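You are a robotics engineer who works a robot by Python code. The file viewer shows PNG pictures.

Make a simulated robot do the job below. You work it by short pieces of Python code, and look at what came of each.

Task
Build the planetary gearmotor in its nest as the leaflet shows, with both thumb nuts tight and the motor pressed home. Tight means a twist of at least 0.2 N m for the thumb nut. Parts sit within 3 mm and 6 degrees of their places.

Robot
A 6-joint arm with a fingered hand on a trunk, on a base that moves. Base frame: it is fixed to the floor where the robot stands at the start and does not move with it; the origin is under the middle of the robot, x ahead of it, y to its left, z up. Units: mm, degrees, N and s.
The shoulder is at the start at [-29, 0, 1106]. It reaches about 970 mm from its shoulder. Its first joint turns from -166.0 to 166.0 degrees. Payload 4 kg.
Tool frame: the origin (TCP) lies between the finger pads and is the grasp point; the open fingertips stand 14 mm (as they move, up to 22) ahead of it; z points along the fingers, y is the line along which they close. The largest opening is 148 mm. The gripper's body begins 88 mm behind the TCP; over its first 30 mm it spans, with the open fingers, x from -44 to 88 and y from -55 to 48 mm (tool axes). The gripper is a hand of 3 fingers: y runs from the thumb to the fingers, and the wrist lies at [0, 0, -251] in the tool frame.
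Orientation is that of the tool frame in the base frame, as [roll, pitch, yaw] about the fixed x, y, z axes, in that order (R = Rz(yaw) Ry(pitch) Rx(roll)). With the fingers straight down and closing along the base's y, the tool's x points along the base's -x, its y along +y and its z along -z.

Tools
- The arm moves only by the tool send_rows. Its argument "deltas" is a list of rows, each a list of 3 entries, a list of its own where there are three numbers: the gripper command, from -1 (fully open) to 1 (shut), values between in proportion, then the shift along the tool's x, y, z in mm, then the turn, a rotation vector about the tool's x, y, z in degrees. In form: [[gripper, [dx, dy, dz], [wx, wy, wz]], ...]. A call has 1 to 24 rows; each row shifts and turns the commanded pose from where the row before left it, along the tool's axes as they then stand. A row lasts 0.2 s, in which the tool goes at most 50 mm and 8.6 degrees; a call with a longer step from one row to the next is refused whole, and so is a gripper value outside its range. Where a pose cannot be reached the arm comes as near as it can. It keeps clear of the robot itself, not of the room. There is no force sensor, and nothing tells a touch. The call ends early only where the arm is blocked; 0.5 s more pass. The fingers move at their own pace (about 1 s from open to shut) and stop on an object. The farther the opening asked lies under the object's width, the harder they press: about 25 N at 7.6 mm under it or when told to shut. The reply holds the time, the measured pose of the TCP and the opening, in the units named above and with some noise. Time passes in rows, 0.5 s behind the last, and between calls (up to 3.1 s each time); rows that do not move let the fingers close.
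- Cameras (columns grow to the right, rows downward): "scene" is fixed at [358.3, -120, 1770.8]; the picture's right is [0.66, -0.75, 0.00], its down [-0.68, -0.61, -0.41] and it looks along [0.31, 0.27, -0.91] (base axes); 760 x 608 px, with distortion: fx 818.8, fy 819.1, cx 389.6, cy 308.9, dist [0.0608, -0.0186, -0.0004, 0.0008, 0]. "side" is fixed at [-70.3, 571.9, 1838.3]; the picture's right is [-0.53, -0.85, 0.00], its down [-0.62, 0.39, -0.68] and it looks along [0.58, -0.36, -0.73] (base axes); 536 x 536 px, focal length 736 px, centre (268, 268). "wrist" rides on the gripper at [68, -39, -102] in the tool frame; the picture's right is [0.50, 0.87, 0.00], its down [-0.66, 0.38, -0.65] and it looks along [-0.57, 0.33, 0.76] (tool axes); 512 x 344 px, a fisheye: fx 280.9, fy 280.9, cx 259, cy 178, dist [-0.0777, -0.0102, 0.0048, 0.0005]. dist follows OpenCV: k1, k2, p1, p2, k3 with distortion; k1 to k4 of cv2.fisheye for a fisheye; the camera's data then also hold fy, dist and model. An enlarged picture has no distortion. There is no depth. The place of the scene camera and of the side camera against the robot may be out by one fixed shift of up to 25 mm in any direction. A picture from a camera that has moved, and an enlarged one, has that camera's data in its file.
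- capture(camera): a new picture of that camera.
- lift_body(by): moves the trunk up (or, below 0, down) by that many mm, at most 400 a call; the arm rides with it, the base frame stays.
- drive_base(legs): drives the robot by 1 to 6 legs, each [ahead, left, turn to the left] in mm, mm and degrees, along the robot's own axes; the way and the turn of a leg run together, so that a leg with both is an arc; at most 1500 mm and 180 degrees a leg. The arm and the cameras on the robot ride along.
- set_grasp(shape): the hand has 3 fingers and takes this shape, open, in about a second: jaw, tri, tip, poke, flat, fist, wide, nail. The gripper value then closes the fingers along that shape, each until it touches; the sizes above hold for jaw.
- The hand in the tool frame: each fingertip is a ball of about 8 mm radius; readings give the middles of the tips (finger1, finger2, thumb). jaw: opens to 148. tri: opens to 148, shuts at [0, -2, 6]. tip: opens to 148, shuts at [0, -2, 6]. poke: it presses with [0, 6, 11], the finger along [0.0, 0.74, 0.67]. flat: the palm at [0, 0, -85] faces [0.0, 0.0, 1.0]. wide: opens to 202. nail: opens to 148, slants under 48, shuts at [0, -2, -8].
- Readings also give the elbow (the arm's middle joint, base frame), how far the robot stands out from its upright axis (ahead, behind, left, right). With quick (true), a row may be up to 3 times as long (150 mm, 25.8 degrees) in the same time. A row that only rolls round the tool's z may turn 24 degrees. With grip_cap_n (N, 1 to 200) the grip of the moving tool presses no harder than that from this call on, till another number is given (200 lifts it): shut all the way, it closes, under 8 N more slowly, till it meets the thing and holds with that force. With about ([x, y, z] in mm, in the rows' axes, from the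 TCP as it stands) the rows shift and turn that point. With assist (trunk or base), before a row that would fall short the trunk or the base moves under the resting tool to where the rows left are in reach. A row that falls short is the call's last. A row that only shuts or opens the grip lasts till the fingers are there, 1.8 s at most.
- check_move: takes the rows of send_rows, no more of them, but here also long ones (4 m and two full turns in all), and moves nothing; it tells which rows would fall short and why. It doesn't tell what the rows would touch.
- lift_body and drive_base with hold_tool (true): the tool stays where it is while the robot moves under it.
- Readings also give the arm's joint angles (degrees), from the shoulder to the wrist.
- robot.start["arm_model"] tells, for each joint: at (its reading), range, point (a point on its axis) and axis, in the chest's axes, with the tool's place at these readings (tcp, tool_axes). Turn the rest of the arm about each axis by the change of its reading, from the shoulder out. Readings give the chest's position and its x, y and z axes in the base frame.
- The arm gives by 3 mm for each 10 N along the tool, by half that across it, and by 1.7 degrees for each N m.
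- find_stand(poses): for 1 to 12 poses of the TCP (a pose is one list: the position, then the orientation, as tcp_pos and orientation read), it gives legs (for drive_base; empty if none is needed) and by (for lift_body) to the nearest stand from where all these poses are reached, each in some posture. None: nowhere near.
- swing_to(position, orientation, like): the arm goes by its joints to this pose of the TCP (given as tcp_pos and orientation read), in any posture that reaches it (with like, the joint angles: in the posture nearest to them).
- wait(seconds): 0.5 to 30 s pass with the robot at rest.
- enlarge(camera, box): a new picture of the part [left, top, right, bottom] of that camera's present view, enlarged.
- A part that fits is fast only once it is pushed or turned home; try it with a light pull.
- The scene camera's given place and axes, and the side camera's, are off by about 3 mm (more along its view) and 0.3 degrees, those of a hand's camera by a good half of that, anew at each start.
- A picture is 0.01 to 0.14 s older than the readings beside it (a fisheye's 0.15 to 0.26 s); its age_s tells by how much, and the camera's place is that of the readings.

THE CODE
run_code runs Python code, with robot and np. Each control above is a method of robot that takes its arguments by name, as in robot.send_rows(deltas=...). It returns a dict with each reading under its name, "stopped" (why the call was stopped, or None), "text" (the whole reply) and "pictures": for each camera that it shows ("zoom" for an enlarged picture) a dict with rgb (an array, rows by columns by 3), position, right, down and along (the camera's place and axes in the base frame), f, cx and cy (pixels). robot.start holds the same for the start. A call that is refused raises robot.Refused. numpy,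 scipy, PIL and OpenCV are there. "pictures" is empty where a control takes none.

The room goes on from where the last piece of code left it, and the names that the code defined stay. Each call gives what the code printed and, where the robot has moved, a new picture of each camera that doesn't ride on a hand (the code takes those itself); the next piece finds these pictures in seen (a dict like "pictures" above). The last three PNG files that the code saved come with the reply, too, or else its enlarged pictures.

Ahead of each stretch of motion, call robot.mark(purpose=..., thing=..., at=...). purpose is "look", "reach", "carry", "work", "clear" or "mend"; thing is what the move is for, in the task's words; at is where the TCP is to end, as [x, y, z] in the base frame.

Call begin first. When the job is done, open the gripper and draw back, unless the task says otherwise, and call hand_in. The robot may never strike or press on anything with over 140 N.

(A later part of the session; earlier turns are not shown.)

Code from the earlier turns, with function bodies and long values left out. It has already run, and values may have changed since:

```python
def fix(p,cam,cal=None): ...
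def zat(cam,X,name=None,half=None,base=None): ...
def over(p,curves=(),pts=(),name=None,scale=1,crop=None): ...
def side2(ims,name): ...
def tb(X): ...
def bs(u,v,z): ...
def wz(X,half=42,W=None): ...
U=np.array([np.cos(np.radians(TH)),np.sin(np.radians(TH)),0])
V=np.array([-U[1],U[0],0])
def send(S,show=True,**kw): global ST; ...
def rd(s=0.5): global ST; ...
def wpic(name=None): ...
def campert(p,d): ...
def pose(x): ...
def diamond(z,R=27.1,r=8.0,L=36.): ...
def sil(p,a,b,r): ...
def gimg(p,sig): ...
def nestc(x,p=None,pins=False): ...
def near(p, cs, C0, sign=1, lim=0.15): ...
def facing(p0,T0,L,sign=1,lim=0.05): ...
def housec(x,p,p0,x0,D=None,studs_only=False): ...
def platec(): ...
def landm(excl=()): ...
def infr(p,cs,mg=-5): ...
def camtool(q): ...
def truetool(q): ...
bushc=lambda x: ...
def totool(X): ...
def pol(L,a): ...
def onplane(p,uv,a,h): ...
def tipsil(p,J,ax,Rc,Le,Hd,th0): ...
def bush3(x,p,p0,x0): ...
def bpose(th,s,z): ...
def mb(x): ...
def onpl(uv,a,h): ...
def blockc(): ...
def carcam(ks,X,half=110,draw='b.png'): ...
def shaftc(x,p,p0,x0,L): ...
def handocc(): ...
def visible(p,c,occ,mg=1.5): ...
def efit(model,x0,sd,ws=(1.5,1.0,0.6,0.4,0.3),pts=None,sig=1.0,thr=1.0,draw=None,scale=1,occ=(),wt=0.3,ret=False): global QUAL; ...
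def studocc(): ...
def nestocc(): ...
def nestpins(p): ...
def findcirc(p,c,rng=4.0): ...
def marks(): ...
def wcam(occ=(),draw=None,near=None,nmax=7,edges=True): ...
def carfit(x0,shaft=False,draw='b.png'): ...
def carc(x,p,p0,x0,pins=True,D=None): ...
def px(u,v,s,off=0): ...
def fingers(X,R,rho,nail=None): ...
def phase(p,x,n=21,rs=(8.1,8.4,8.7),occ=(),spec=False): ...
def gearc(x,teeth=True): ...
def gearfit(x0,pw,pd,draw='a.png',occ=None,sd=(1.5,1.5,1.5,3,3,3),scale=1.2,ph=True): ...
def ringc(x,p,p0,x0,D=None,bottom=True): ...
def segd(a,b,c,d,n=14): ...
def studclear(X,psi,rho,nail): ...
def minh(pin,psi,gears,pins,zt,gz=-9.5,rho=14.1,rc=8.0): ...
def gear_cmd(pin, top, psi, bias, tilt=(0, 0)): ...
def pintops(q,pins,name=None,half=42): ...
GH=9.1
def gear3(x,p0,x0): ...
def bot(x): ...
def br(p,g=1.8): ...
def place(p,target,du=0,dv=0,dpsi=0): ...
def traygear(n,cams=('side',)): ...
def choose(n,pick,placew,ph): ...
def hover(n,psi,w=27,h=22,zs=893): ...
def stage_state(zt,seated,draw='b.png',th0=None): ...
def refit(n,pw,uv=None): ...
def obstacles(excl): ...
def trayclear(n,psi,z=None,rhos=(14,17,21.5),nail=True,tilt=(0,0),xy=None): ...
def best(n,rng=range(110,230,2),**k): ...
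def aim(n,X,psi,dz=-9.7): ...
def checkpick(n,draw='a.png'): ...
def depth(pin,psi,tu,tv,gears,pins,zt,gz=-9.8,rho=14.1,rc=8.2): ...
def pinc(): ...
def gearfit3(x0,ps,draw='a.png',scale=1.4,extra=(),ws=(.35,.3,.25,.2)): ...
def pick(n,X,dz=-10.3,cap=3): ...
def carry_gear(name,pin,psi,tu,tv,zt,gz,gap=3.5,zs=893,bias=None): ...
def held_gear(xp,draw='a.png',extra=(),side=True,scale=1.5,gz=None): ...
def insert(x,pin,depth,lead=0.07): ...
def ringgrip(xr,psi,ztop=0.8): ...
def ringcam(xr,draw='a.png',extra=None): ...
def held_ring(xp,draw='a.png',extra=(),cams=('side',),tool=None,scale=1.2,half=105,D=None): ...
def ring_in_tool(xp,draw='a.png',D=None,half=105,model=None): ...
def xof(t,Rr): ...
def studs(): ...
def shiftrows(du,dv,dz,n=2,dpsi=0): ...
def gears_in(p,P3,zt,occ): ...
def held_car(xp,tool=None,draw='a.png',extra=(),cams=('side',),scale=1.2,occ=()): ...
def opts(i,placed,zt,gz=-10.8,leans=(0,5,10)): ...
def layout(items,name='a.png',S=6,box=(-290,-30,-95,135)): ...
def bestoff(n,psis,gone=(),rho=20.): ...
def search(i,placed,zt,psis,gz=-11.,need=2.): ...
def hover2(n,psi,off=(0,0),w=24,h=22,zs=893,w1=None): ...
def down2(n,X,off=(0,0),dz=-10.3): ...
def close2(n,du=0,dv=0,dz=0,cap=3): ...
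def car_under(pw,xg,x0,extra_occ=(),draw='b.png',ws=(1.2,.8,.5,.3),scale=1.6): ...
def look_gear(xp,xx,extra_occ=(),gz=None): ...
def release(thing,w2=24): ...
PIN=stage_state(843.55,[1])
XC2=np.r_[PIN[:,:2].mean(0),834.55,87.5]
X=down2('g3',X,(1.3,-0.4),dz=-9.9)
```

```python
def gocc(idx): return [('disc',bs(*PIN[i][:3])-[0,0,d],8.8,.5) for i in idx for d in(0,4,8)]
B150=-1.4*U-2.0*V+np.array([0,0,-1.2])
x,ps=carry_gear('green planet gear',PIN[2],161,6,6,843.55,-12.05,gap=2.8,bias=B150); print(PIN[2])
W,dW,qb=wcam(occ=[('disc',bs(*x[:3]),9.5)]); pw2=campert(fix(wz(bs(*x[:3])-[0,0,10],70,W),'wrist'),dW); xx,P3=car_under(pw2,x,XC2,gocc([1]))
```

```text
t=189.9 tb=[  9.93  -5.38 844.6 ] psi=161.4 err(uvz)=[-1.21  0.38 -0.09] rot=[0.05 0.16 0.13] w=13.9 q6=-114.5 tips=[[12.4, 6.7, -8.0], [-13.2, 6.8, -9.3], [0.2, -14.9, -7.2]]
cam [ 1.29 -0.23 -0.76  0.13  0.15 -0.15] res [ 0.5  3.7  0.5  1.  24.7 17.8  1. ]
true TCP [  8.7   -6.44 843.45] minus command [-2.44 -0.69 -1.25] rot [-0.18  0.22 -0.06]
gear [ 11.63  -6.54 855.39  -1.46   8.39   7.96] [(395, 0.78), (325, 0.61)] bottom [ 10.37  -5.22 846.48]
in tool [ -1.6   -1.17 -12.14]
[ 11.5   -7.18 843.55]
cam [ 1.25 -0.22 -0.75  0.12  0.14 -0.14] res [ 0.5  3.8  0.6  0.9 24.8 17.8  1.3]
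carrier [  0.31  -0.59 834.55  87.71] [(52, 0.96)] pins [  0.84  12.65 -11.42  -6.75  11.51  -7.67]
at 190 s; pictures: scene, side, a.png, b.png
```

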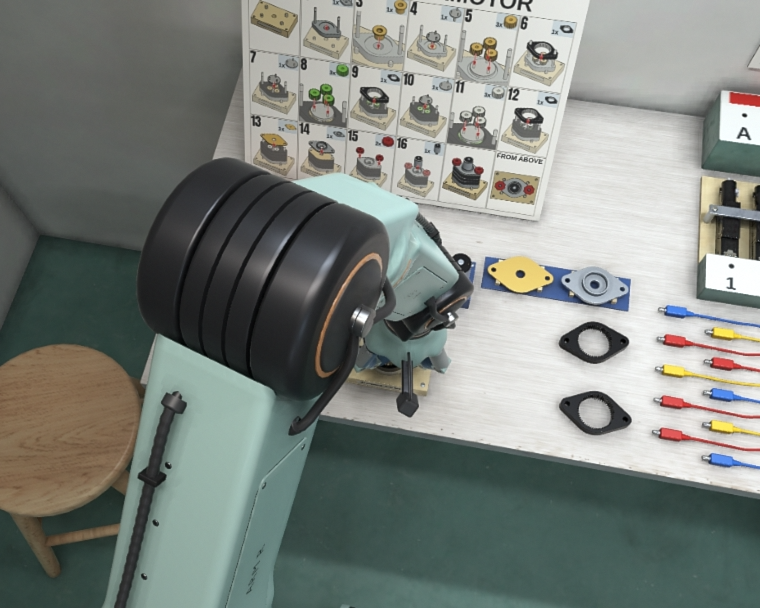

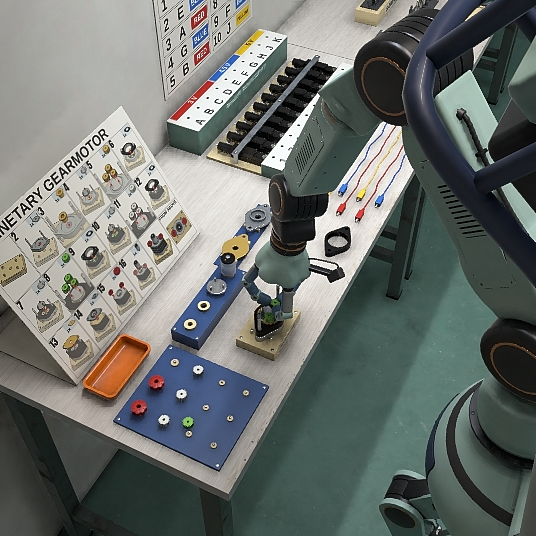

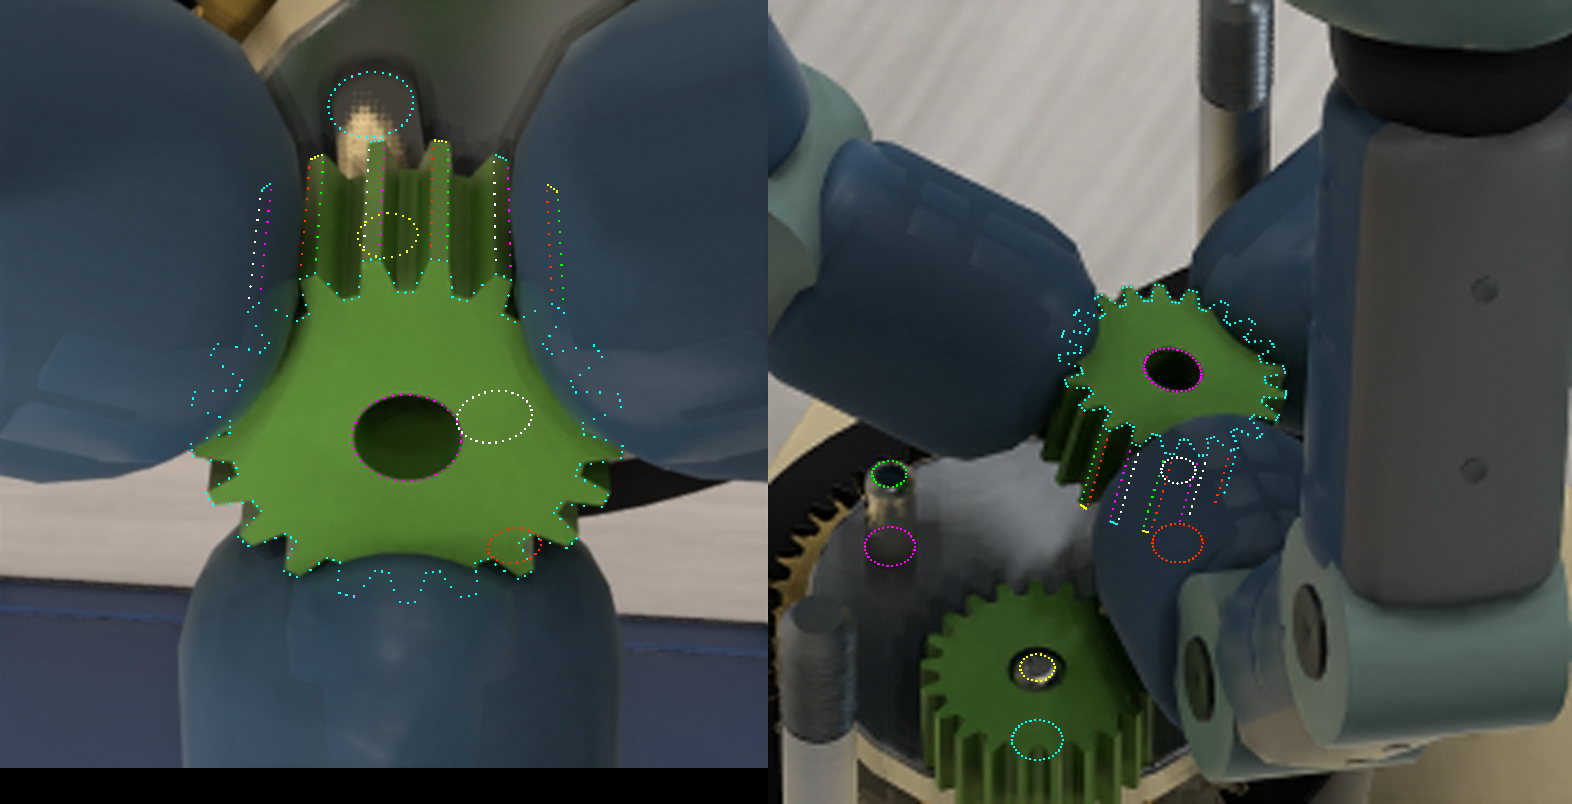

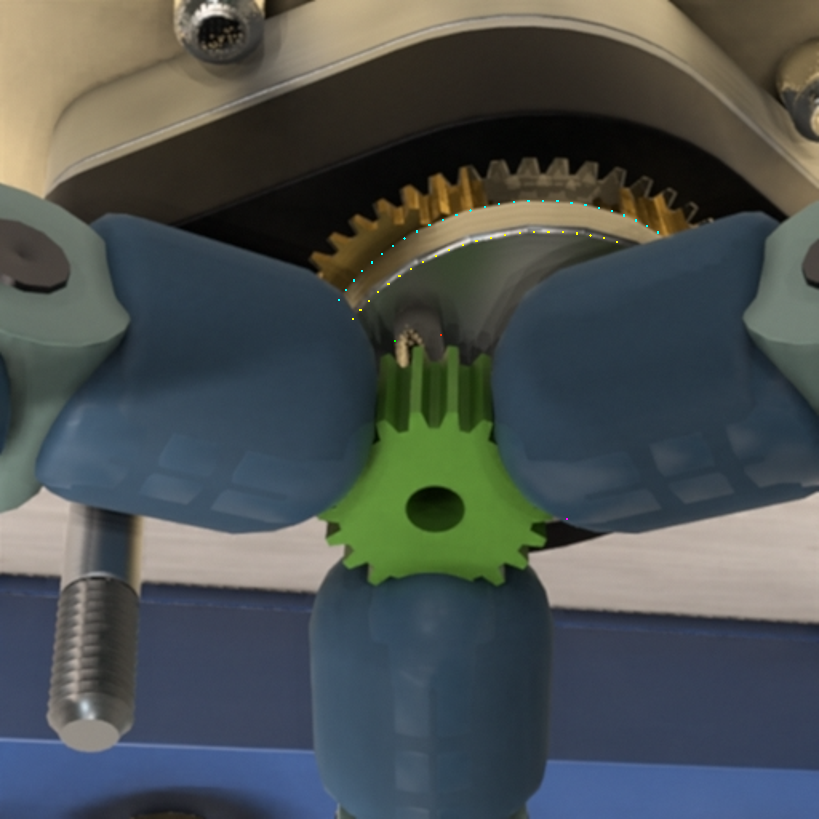

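```python
def bottom(x): return tb(pose(x)([0,0,-GH]))
def align(x,pin,gap=1.0,k=1.0):
    b=bottom(x); t=(x[:2]-b[:2])/GH; d=(pin[:2]-b[:2]-t*0.9)*k; dz=pin[2]+gap-b[2]
    send(shiftrows(d[0],d[1],dz,2),show=False); rd(0.5)
    x,ps=held_gear(x+np.r_[d,dz,0,0,0],extra=pinc()); b=bottom(x); print('off pin',b-pin+np.r_[t*0.9,0]); return x
pin=np.r_[11.5,-7.35,843.55]
x=align(x,pin,1.1,0.85)
```

```text
t=191.1 tb=[ 11.49  -9.36 843.3 ] psi=161.3 err(uvz)=[-0.5  -1.91  0.43] rot=[0.05 0.16 0.03] w=13.8 q6=-115.4 tips=[[12.4, 6.7, -8.0], [-13.2, 6.8, -9.3], [0.2, -14.9, -7.2]]
cam [ 1.78  0.74 -1.41  0.08  0.19 -0.13] res [ 0.4  3.3  0.5  0.8 20.5 15.2  0.8]
true TCP [  9.92  -9.49 842.16] minus command [-2.07 -2.04 -0.71] rot [-0.21  0.25 -0.07]
gear [ 12.92  -9.53 854.02  -1.31   8.65   8.8 ] [(395, 0.78), (327, 0.58)] bottom [ 11.53  -8.16 845.13]
in tool [ -1.66  -1.22 -12.06]
off pin [ 0.16 -0.94  1.58]
at 191 s; pictures: scene, side, a.png
```

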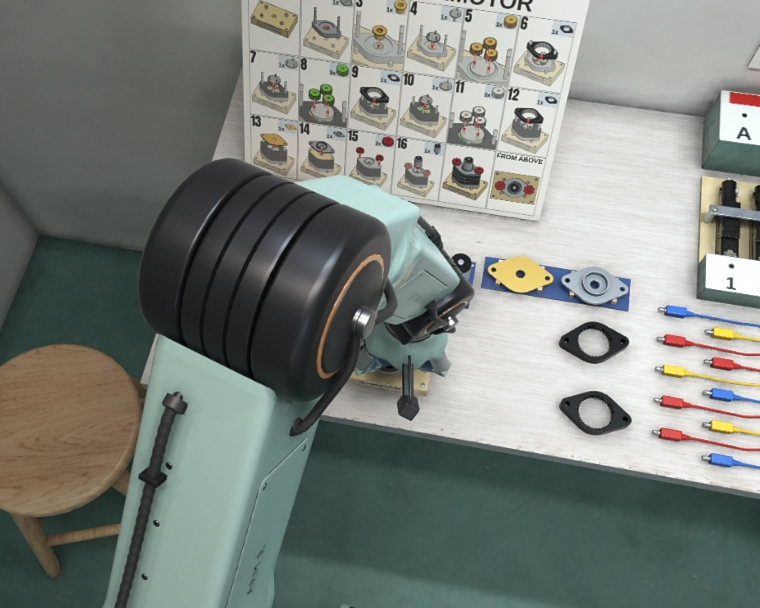

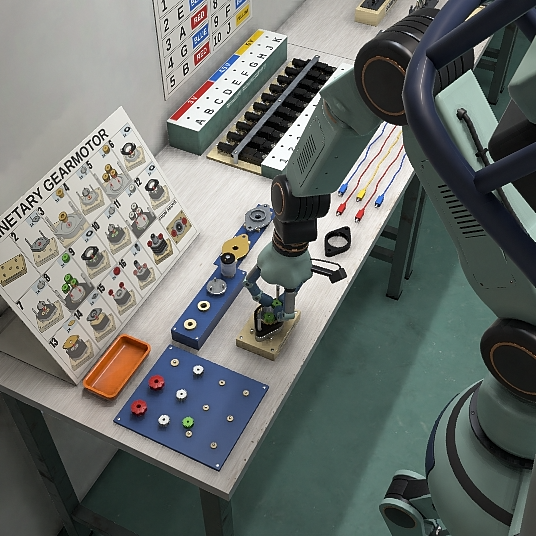

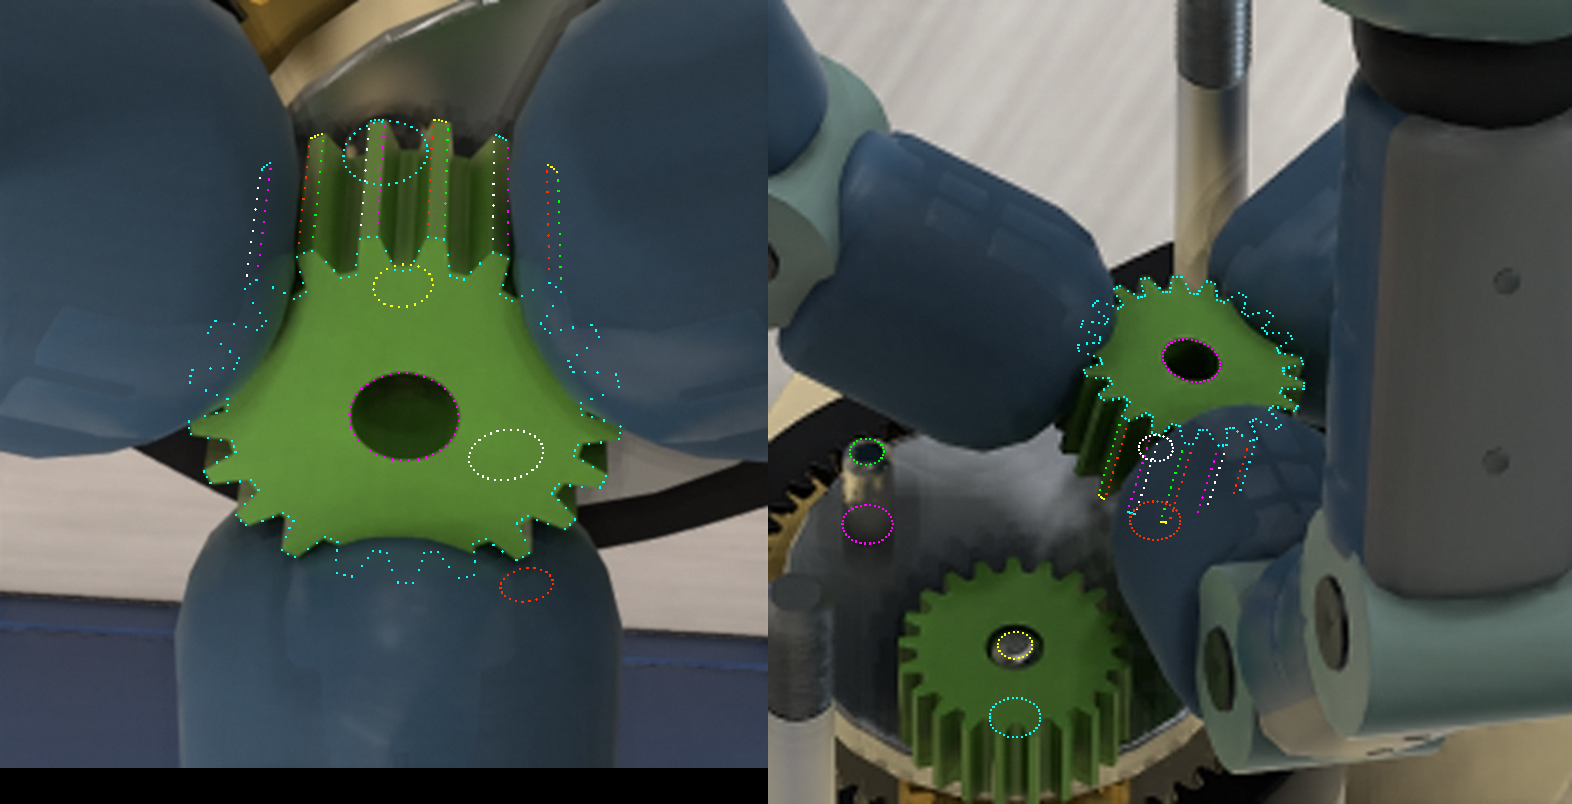

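```python
def sink(x,du,dv,dz,n=3):
    s=shiftrows(du,dv,0,1)[0]; send([s-np.r_[0,0,.3,0,0,0,0]]+[s-np.r_[0,0,.3+(dz-.3)*(k+1)/n,0,0,0,0] for k in range(n)],show=False); rd(0.5)
    x,ps=held_gear(x+np.r_[du,dv,-dz,0,0,0],extra=pinc()); return x
x=sink(x,-0.15,0.55,3.7)
```

```text
t=192.9 tb=[ 10.62  -8.48 839.1 ] psi=161.3 err(uvz)=[-1.22 -1.58 -0.07] rot=[0.05 0.16 0.03] w=13.1 q6=-115.9 tips=[[13.4, 6.3, -7.5], [-13.3, 7.3, -8.6], [0.2, -14.9, -7.2]]
cam [ 0.94  0.27 -0.92  0.06  0.18 -0.12] res [ 0.4  3.5  0.5  0.6 19.3 12.7  0.7]
true TCP [ 10.29  -8.27 838.07] minus command [-1.55 -1.37 -1.1 ] rot [-0.13  0.25 -0.05]
gear [ 13.17  -7.94 849.53  -0.55   6.08   7.45] [(395, 0.78), (332, 0.6)] bottom [ 12.    -6.98 840.56]
in tool [ -1.96  -1.04 -11.61]
at 193 s; pictures: scene, side, a.png
```

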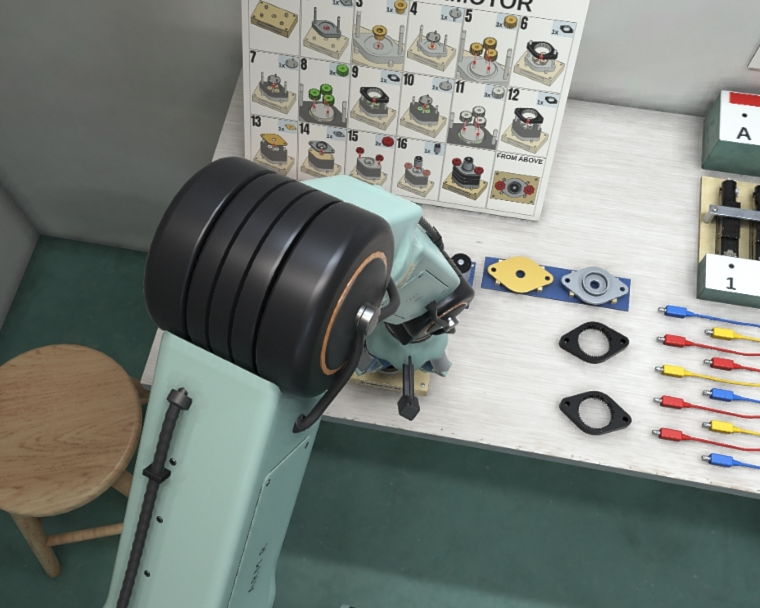

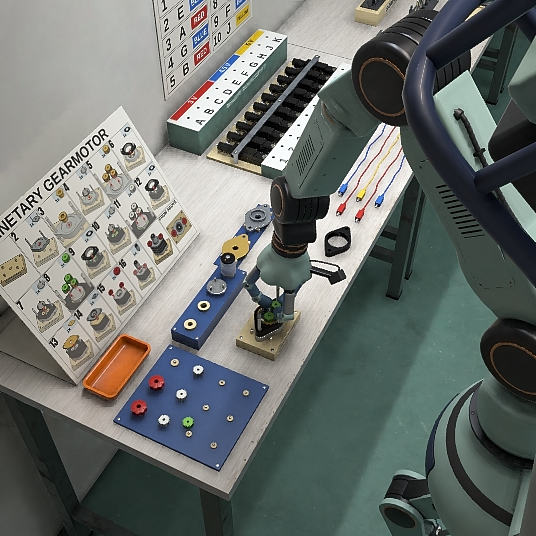

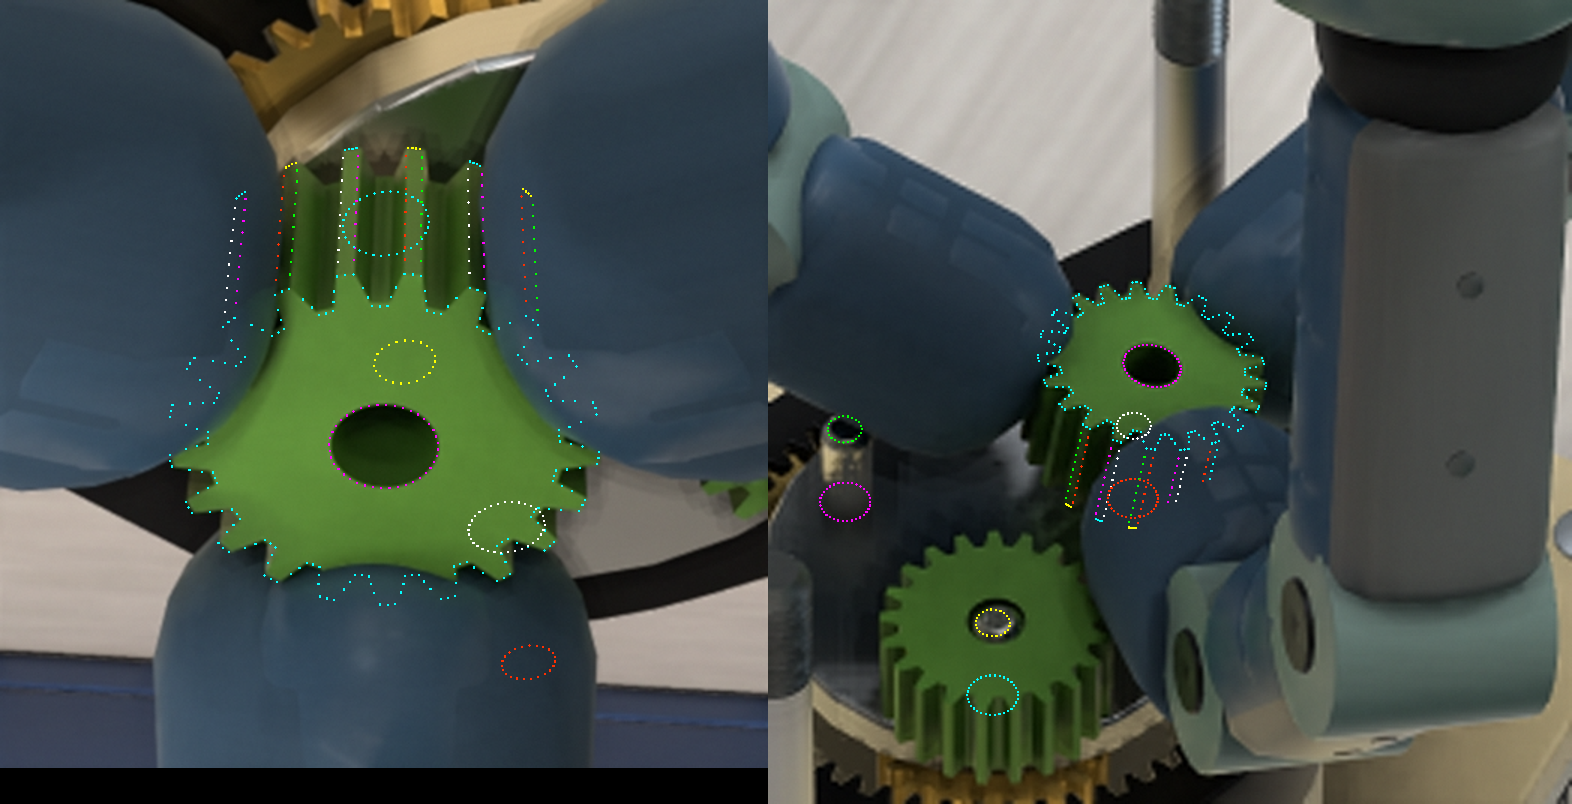

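```python
release('green planet gear')
pd=fix(zat('side',bs(0,0,840),half=22),'side'); over(pd,pinc()[:3],name='a.png',scale=1.2);
```

```text
at 195 s; pictures: scene, side, a.png
```

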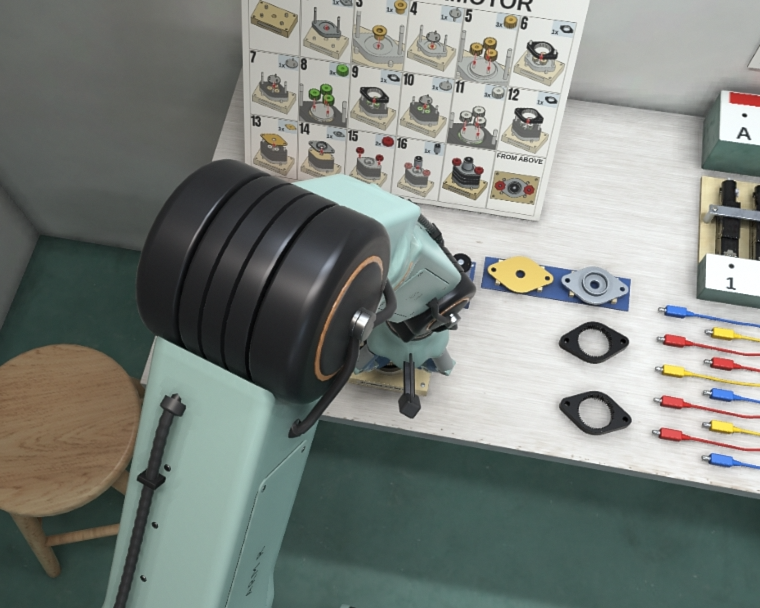

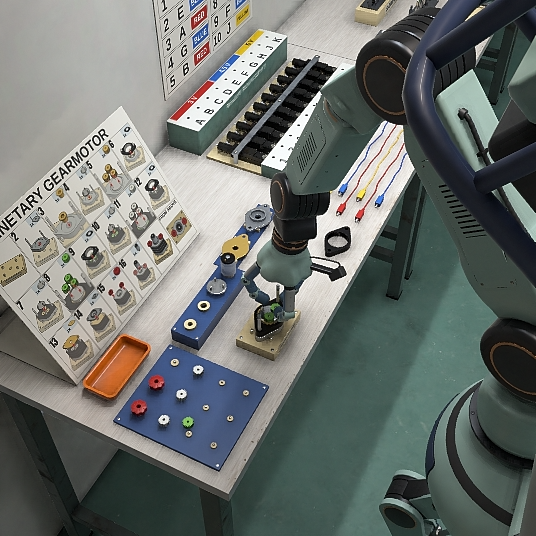

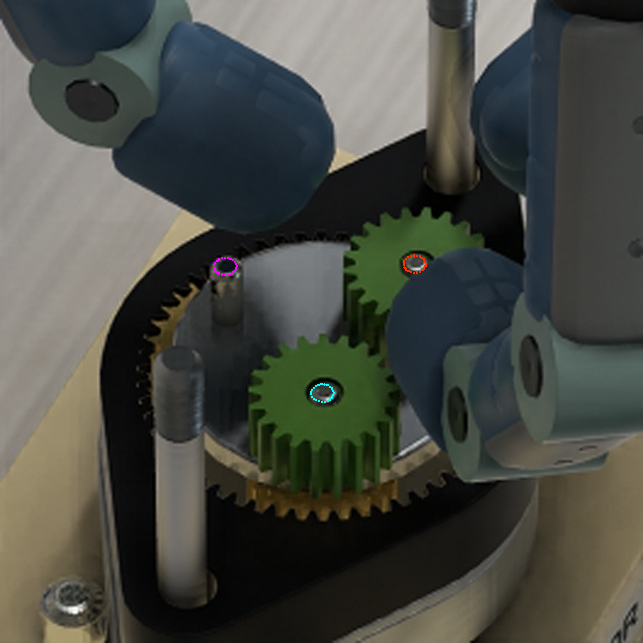

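```python
X=hover2('g1',203,(0,-2.3))
PIN=stage_state(843.55,[1,2])
```

```text
t=197.9 tb=[-234.05   27.34  809.2 ] psi=203.0 err(uvz)=[-1.09 -1.7  -0.68] rot=[ 0.05  0.13 -0.02] w=23.1 q6=-90.3 tips=[[16.3, 9.9, -8.3], [-18.0, 10.2, -8.1], [-0.3, -20.3, -7.6]]
cam [-0.23 -0.93 -1.39  0.11  0.03 -0.18] res [ 0.2  0.7  3.2  1.1 16. ]
true TCP [-234.08   25.97  809.4 ] minus command [-1.11 -3.07 -0.48] rot [-0.04  0.02 -0.15]
g1 [-234.42   30.1   796.42   15.54] [(251, 0.75)] moved [0.05 0.26]
pins [  1.13  13.07 -11.08  -6.33  11.76  -7.55] centre [ 0.6  -0.27] r [13.35 13.16 13.32] theta 87.3 phases [(1, np.float64(10.7), 0.76), (2, np.float64(2.1), 0.76)] mesh phase 16.7
at 198 s; pictures: scene, side, a.png, b.png
```

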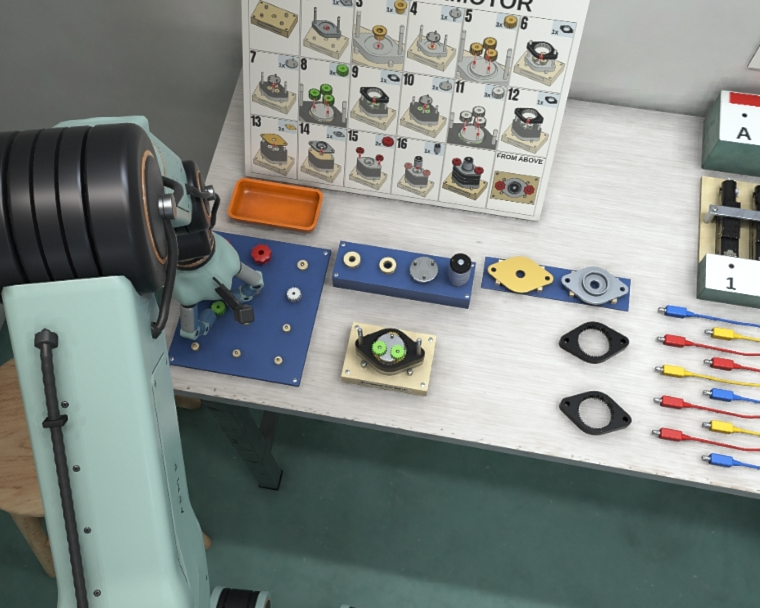

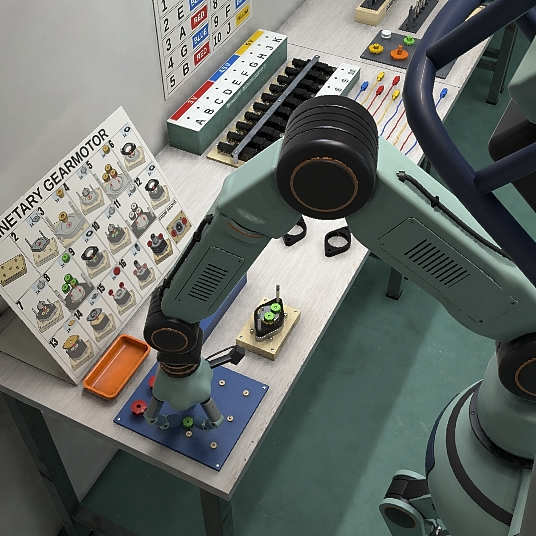

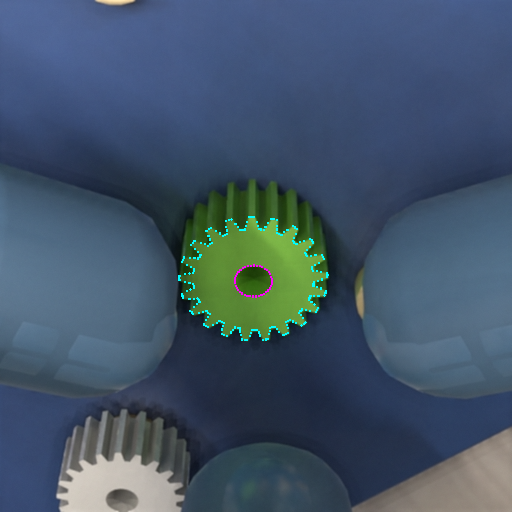

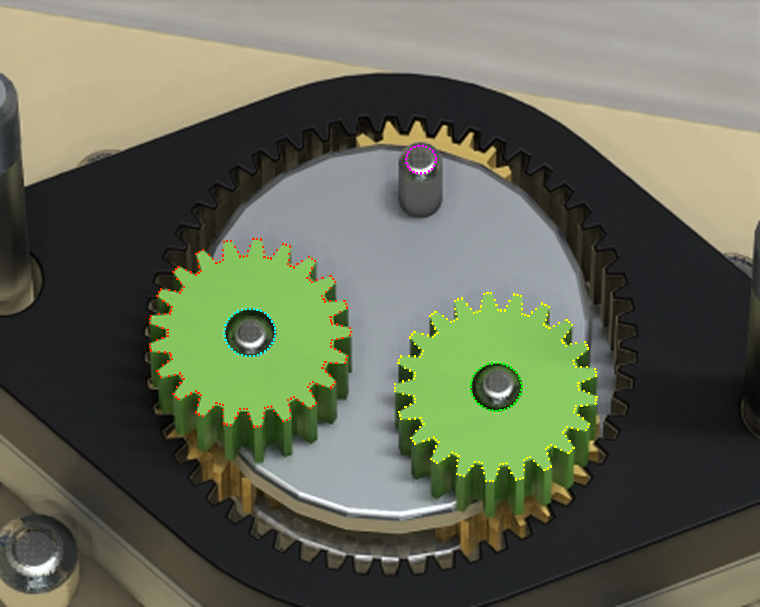

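```python
XC2=np.r_[PIN[:,:2].mean(0),834.55,87.3]
X=down2('g1',X,(0,-2.2),dz=-10.0)
```

```text
t=199.3 tb=[-234.53   28.09  786.3 ] psi=203.0 err(uvz)=[-0.74 -1.69 -0.6 ] rot=[ 0.05  0.13 -0.02] w=23.1 q6=-89.9 tips=[[16.3, 9.9, -8.3], [-18.0, 10.2, -8.1], [-0.3, -20.3, -7.6]]
cam [-1.75  1.78 -2.08 -0.05 -0.07 -0.33] res [0.3 0.1 0.4]
true TCP [-235.6    27.6   785.73] minus command [-1.81 -2.18 -1.18] rot [-0.03 -0.16 -0.34]
g1 [-234.61   30.07  796.47   15.37] [(251, 0.8)] moved [-0.19 -0.03]
gear in tool [ -1.89  -1.88 -10.74] offset [-0.52 -1.29]
at 199 s; pictures: scene, side, a.png, b.png
```

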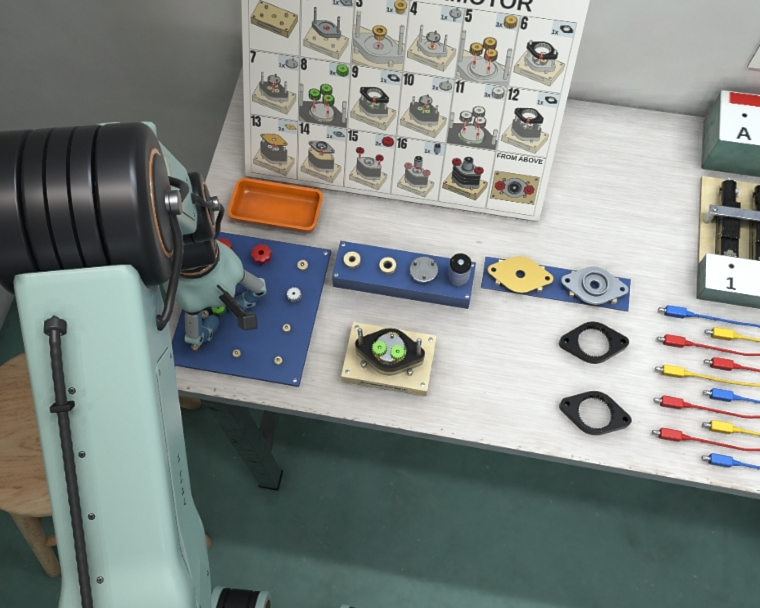

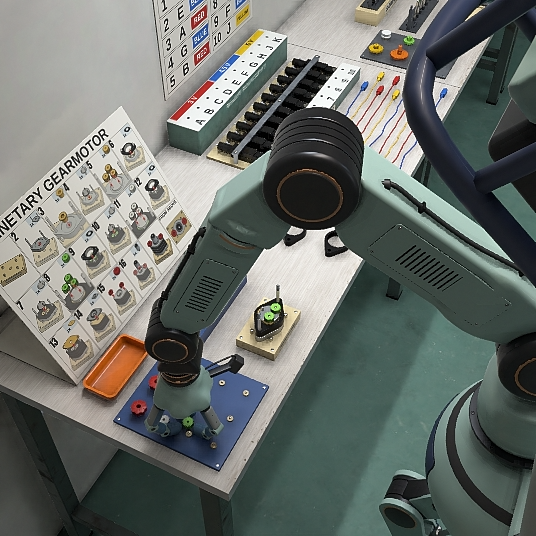

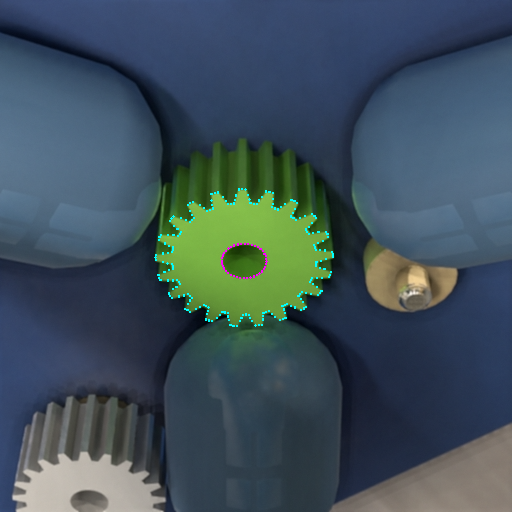

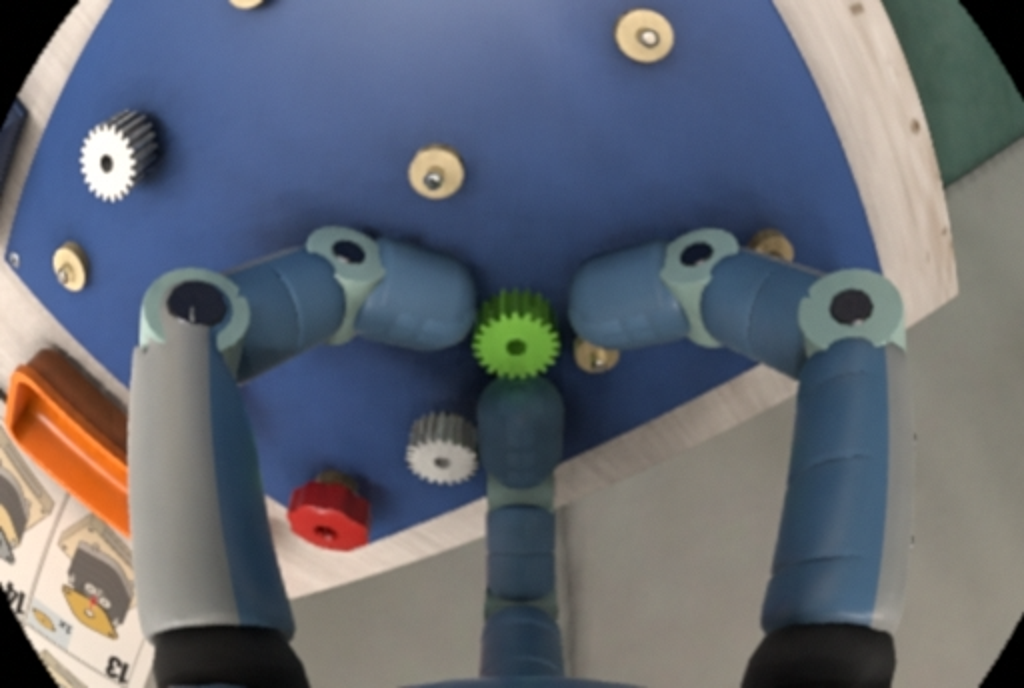

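```python
x=close2('g1',0.2,0.3,0.8)
```

```text
t=201.1 tb=[-235.03   28.04  786.5 ] psi=203.0 err(uvz)=[-1.44 -2.04 -1.2 ] rot=[ 0.05  0.13 -0.02] w=14.0 q6=-90.0 tips=[[13.1, 6.4, -8.7], [-13.6, 6.3, -8.7], [-0.2, -14.9, -8.5]]
cam [-0.83  0.33 -1.73 -0.12 -0.17 -0.22] res [0.3 0.2 0.4]
true TCP [-234.78   28.12  785.89] minus command [-1.2  -1.96 -1.82] rot [-0.02 -0.14 -0.31]
gear [-234.7    29.95  796.85   14.69    0.86   -2.32] [(371, 0.78)] bottom [-234.33   30.08  787.76]
in tool [ -1.63  -0.81 -10.96]
at 201 s; pictures: scene, side, b.png
```

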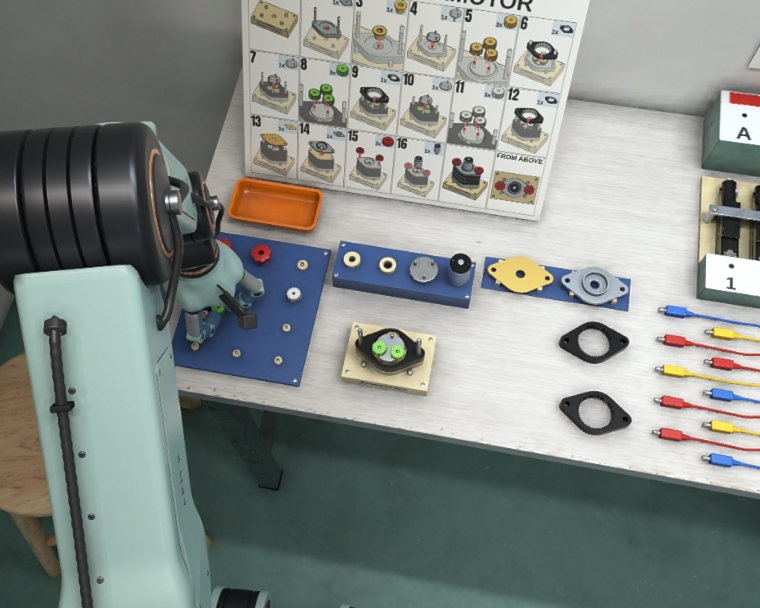

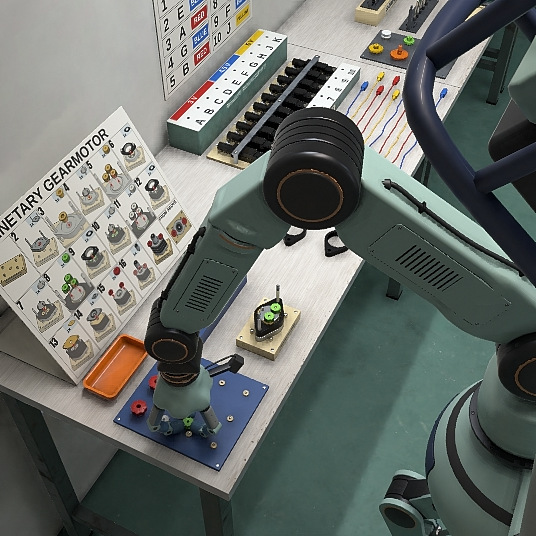

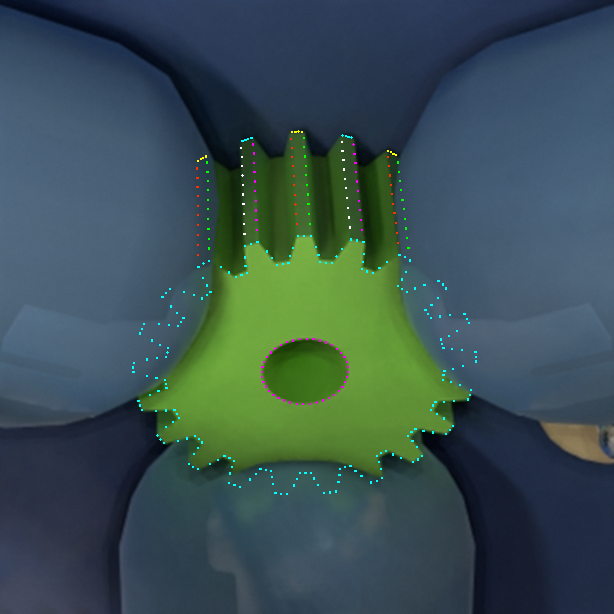

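```python
B207=-0.2*U-2.4*V+np.array([0,0,-1.0])
x,ps=carry_gear('green planet gear',PIN[0],207,-9,1.2,843.55,-10.96,gap=3.0,bias=B207); print(PIN[0])
```

```text
t=205.1 tb=[  0.43  11.37 845.8 ] psi=206.8 err(uvz)=[-0.47 -2.17 -0.18] rot=[-0.04 -0.    0.14] w=13.4 q6=-129.4 tips=[[13.2, 6.2, -8.3], [-12.2, 6.5, -9.0], [-0.2, -14.9, -8.5]]
cam [-0.98 -1.17 -0.88 -0.07  0.13 -0.12] res [0.1 0.1]
true TCP [  0.4   10.22 844.72] minus command [-0.5  -3.32 -1.26] rot [-0.21 -0.03 -0.14]
gear [  1.18  13.47 854.67   5.71  -6.08   2.49] [(395, 0.73), (395, 0.65)] bottom [  0.79  12.5  845.63]
in tool [ -1.18  -1.23 -10.35]
[  1.13  13.07 843.55]
at 205 s; pictures: scene, side, a.png
```

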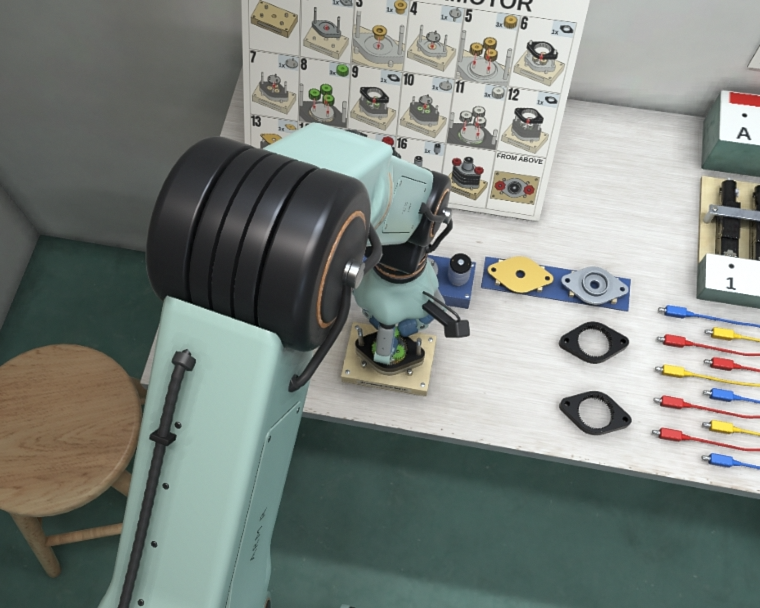

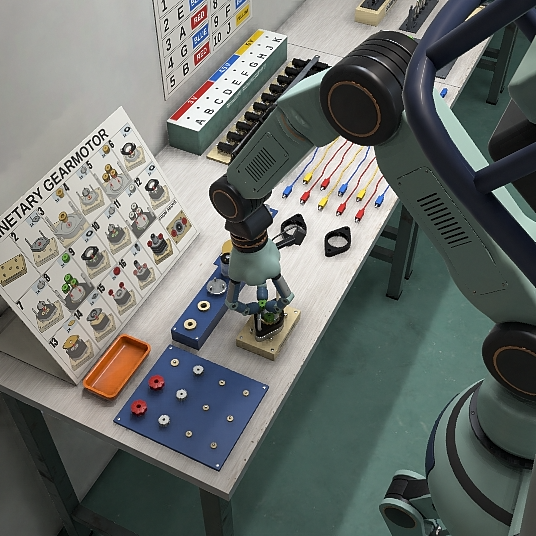

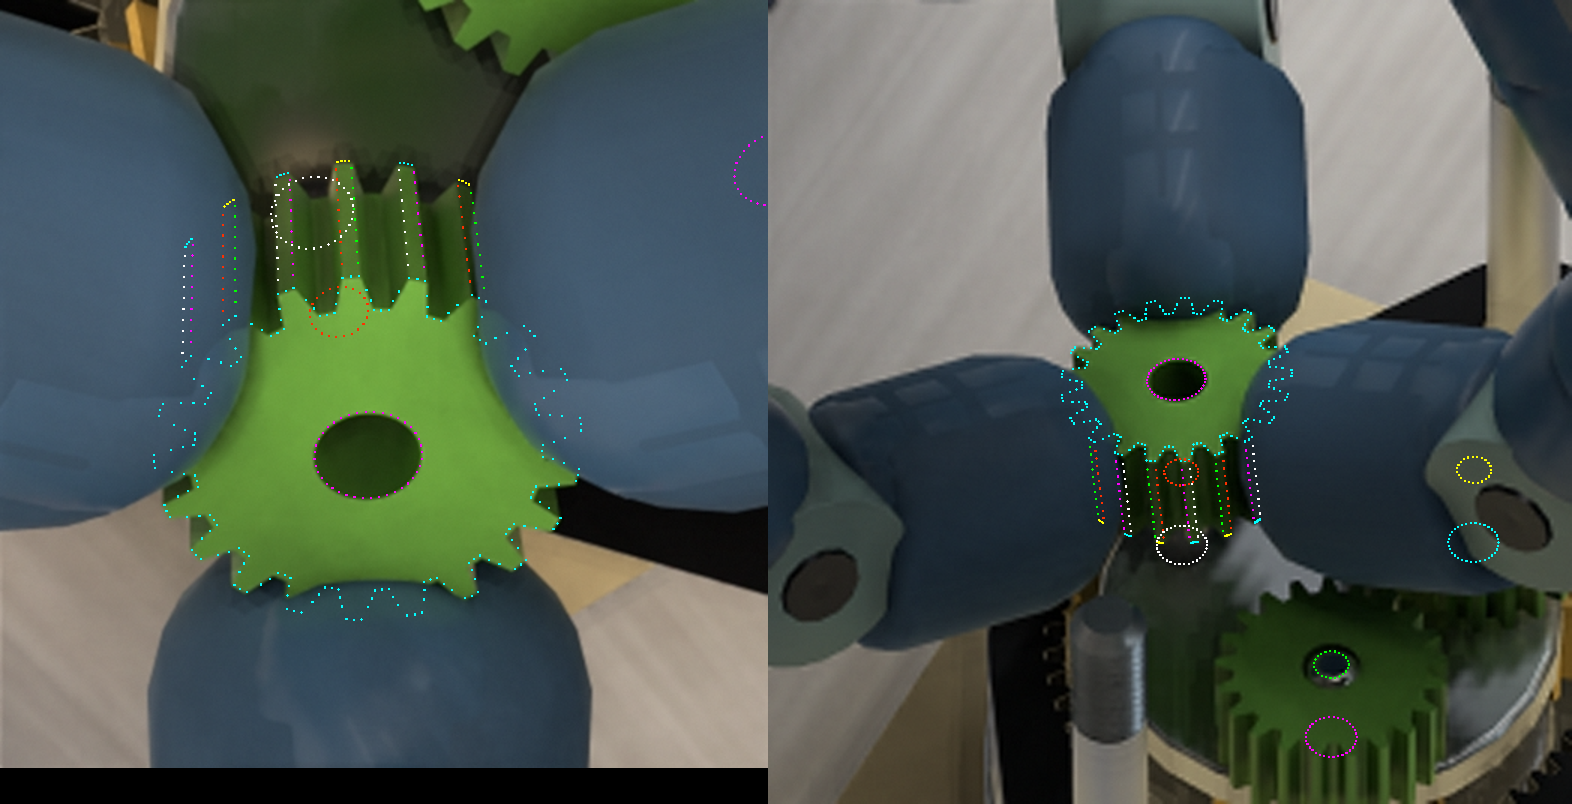

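```python
x=sink(x,0.1,0.15,4.3)
```

```text
t=206.8 tb=[  0.42  12.9  841.5 ] psi=206.8 err(uvz)=[-0.58 -0.8  -0.18] rot=[-0.04 -0.    0.14] w=13.9 q6=-129.5 tips=[[12.8, 6.0, -8.3], [-12.2, 6.5, -9.0], [-0.2, -14.9, -8.5]]
cam [-1.12  0.06 -1.98  0.02 -0.11 -0.17] res [0.4 2.3 0.3]
true TCP [  0.92  11.13 840.02] minus command [-0.08 -2.56 -1.66] rot [ 0.06 -0.13 -0.11]
gear [  1.75  14.54 850.63   4.82  -9.41   2.6 ] [(395, 0.78), (395, 0.66)] bottom [  1.33  13.05 841.66]
in tool [ -1.26  -1.33 -11.02]
at 207 s; pictures: scene, side, a.png
```

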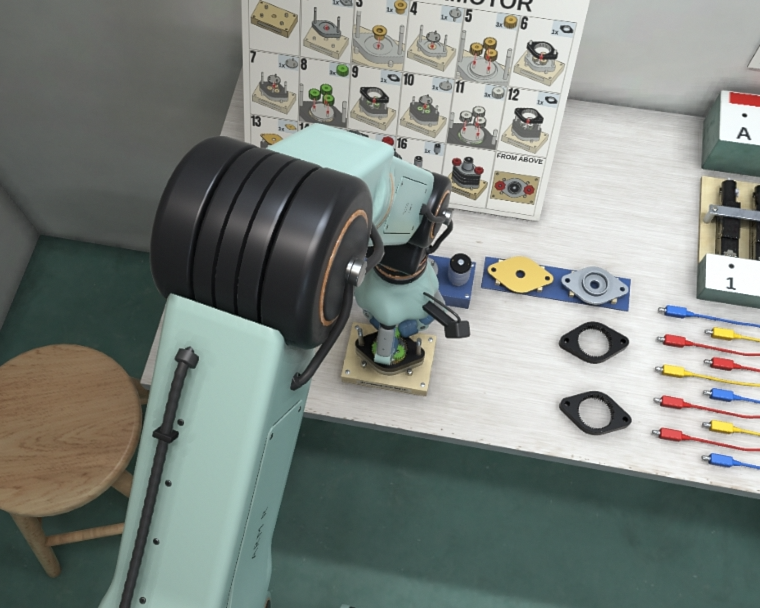

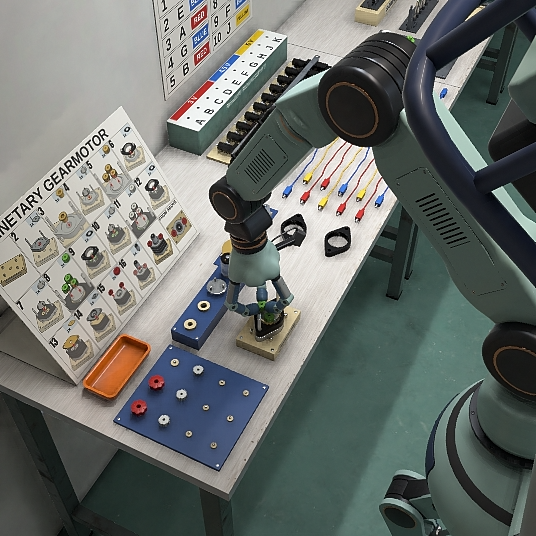

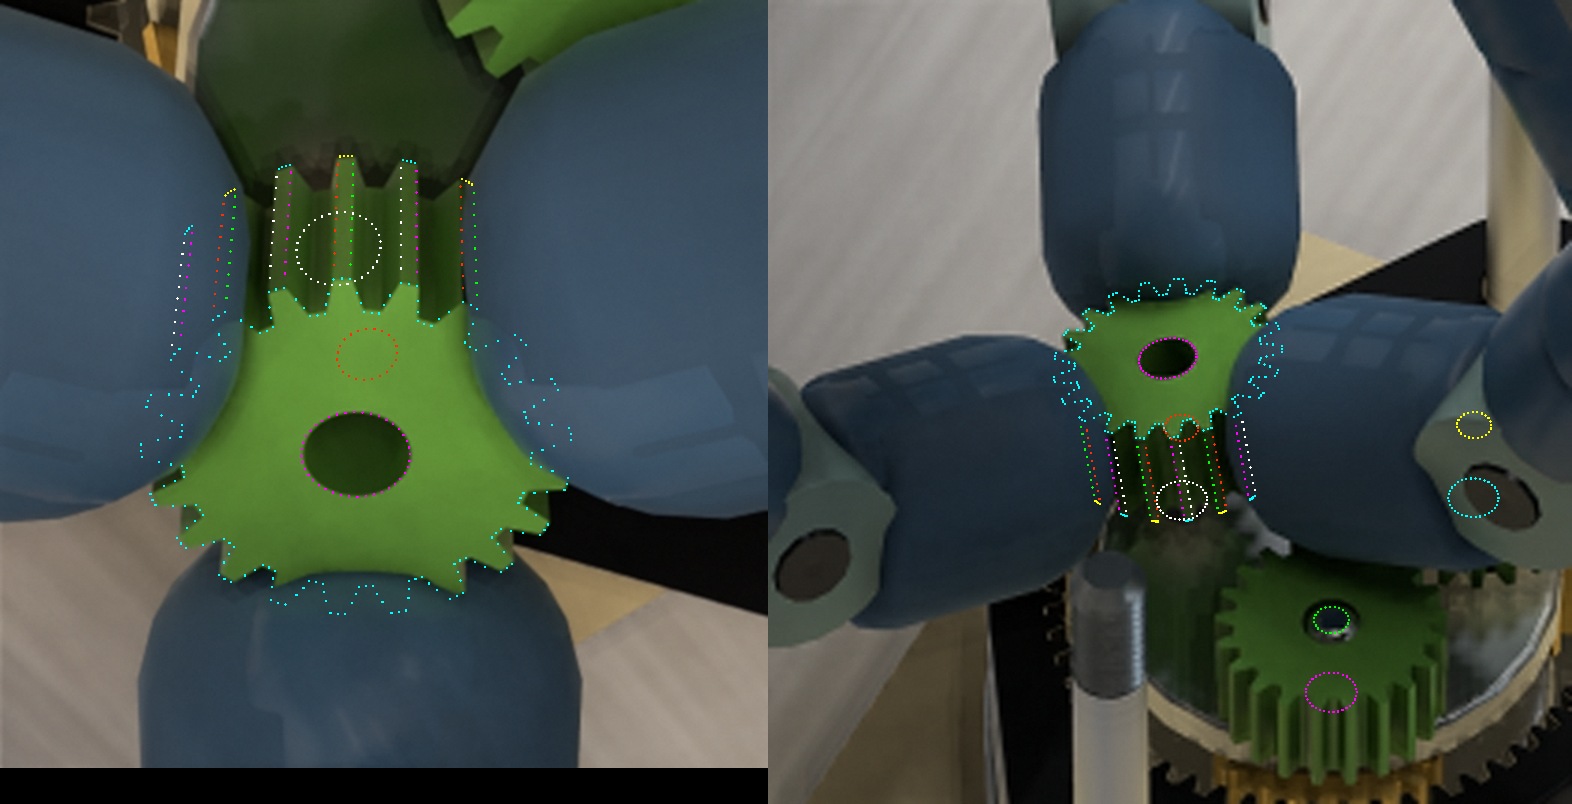

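```python
send(shiftrows(-0.2,0.5,-0.4,1),show=False)
release('green planet gear',26)
pd=fix(zat('side',bs(0,0,840),half=22),'side'); W=wpic(); pw=fix(wz(bs(*PIN[0]),60,W),'wrist'); side2([over(p,pinc()[:3],scale=1.2) for p in(pw,pd)],'a.png')
```

```text
at 209 s; pictures: scene, side, a.png
```

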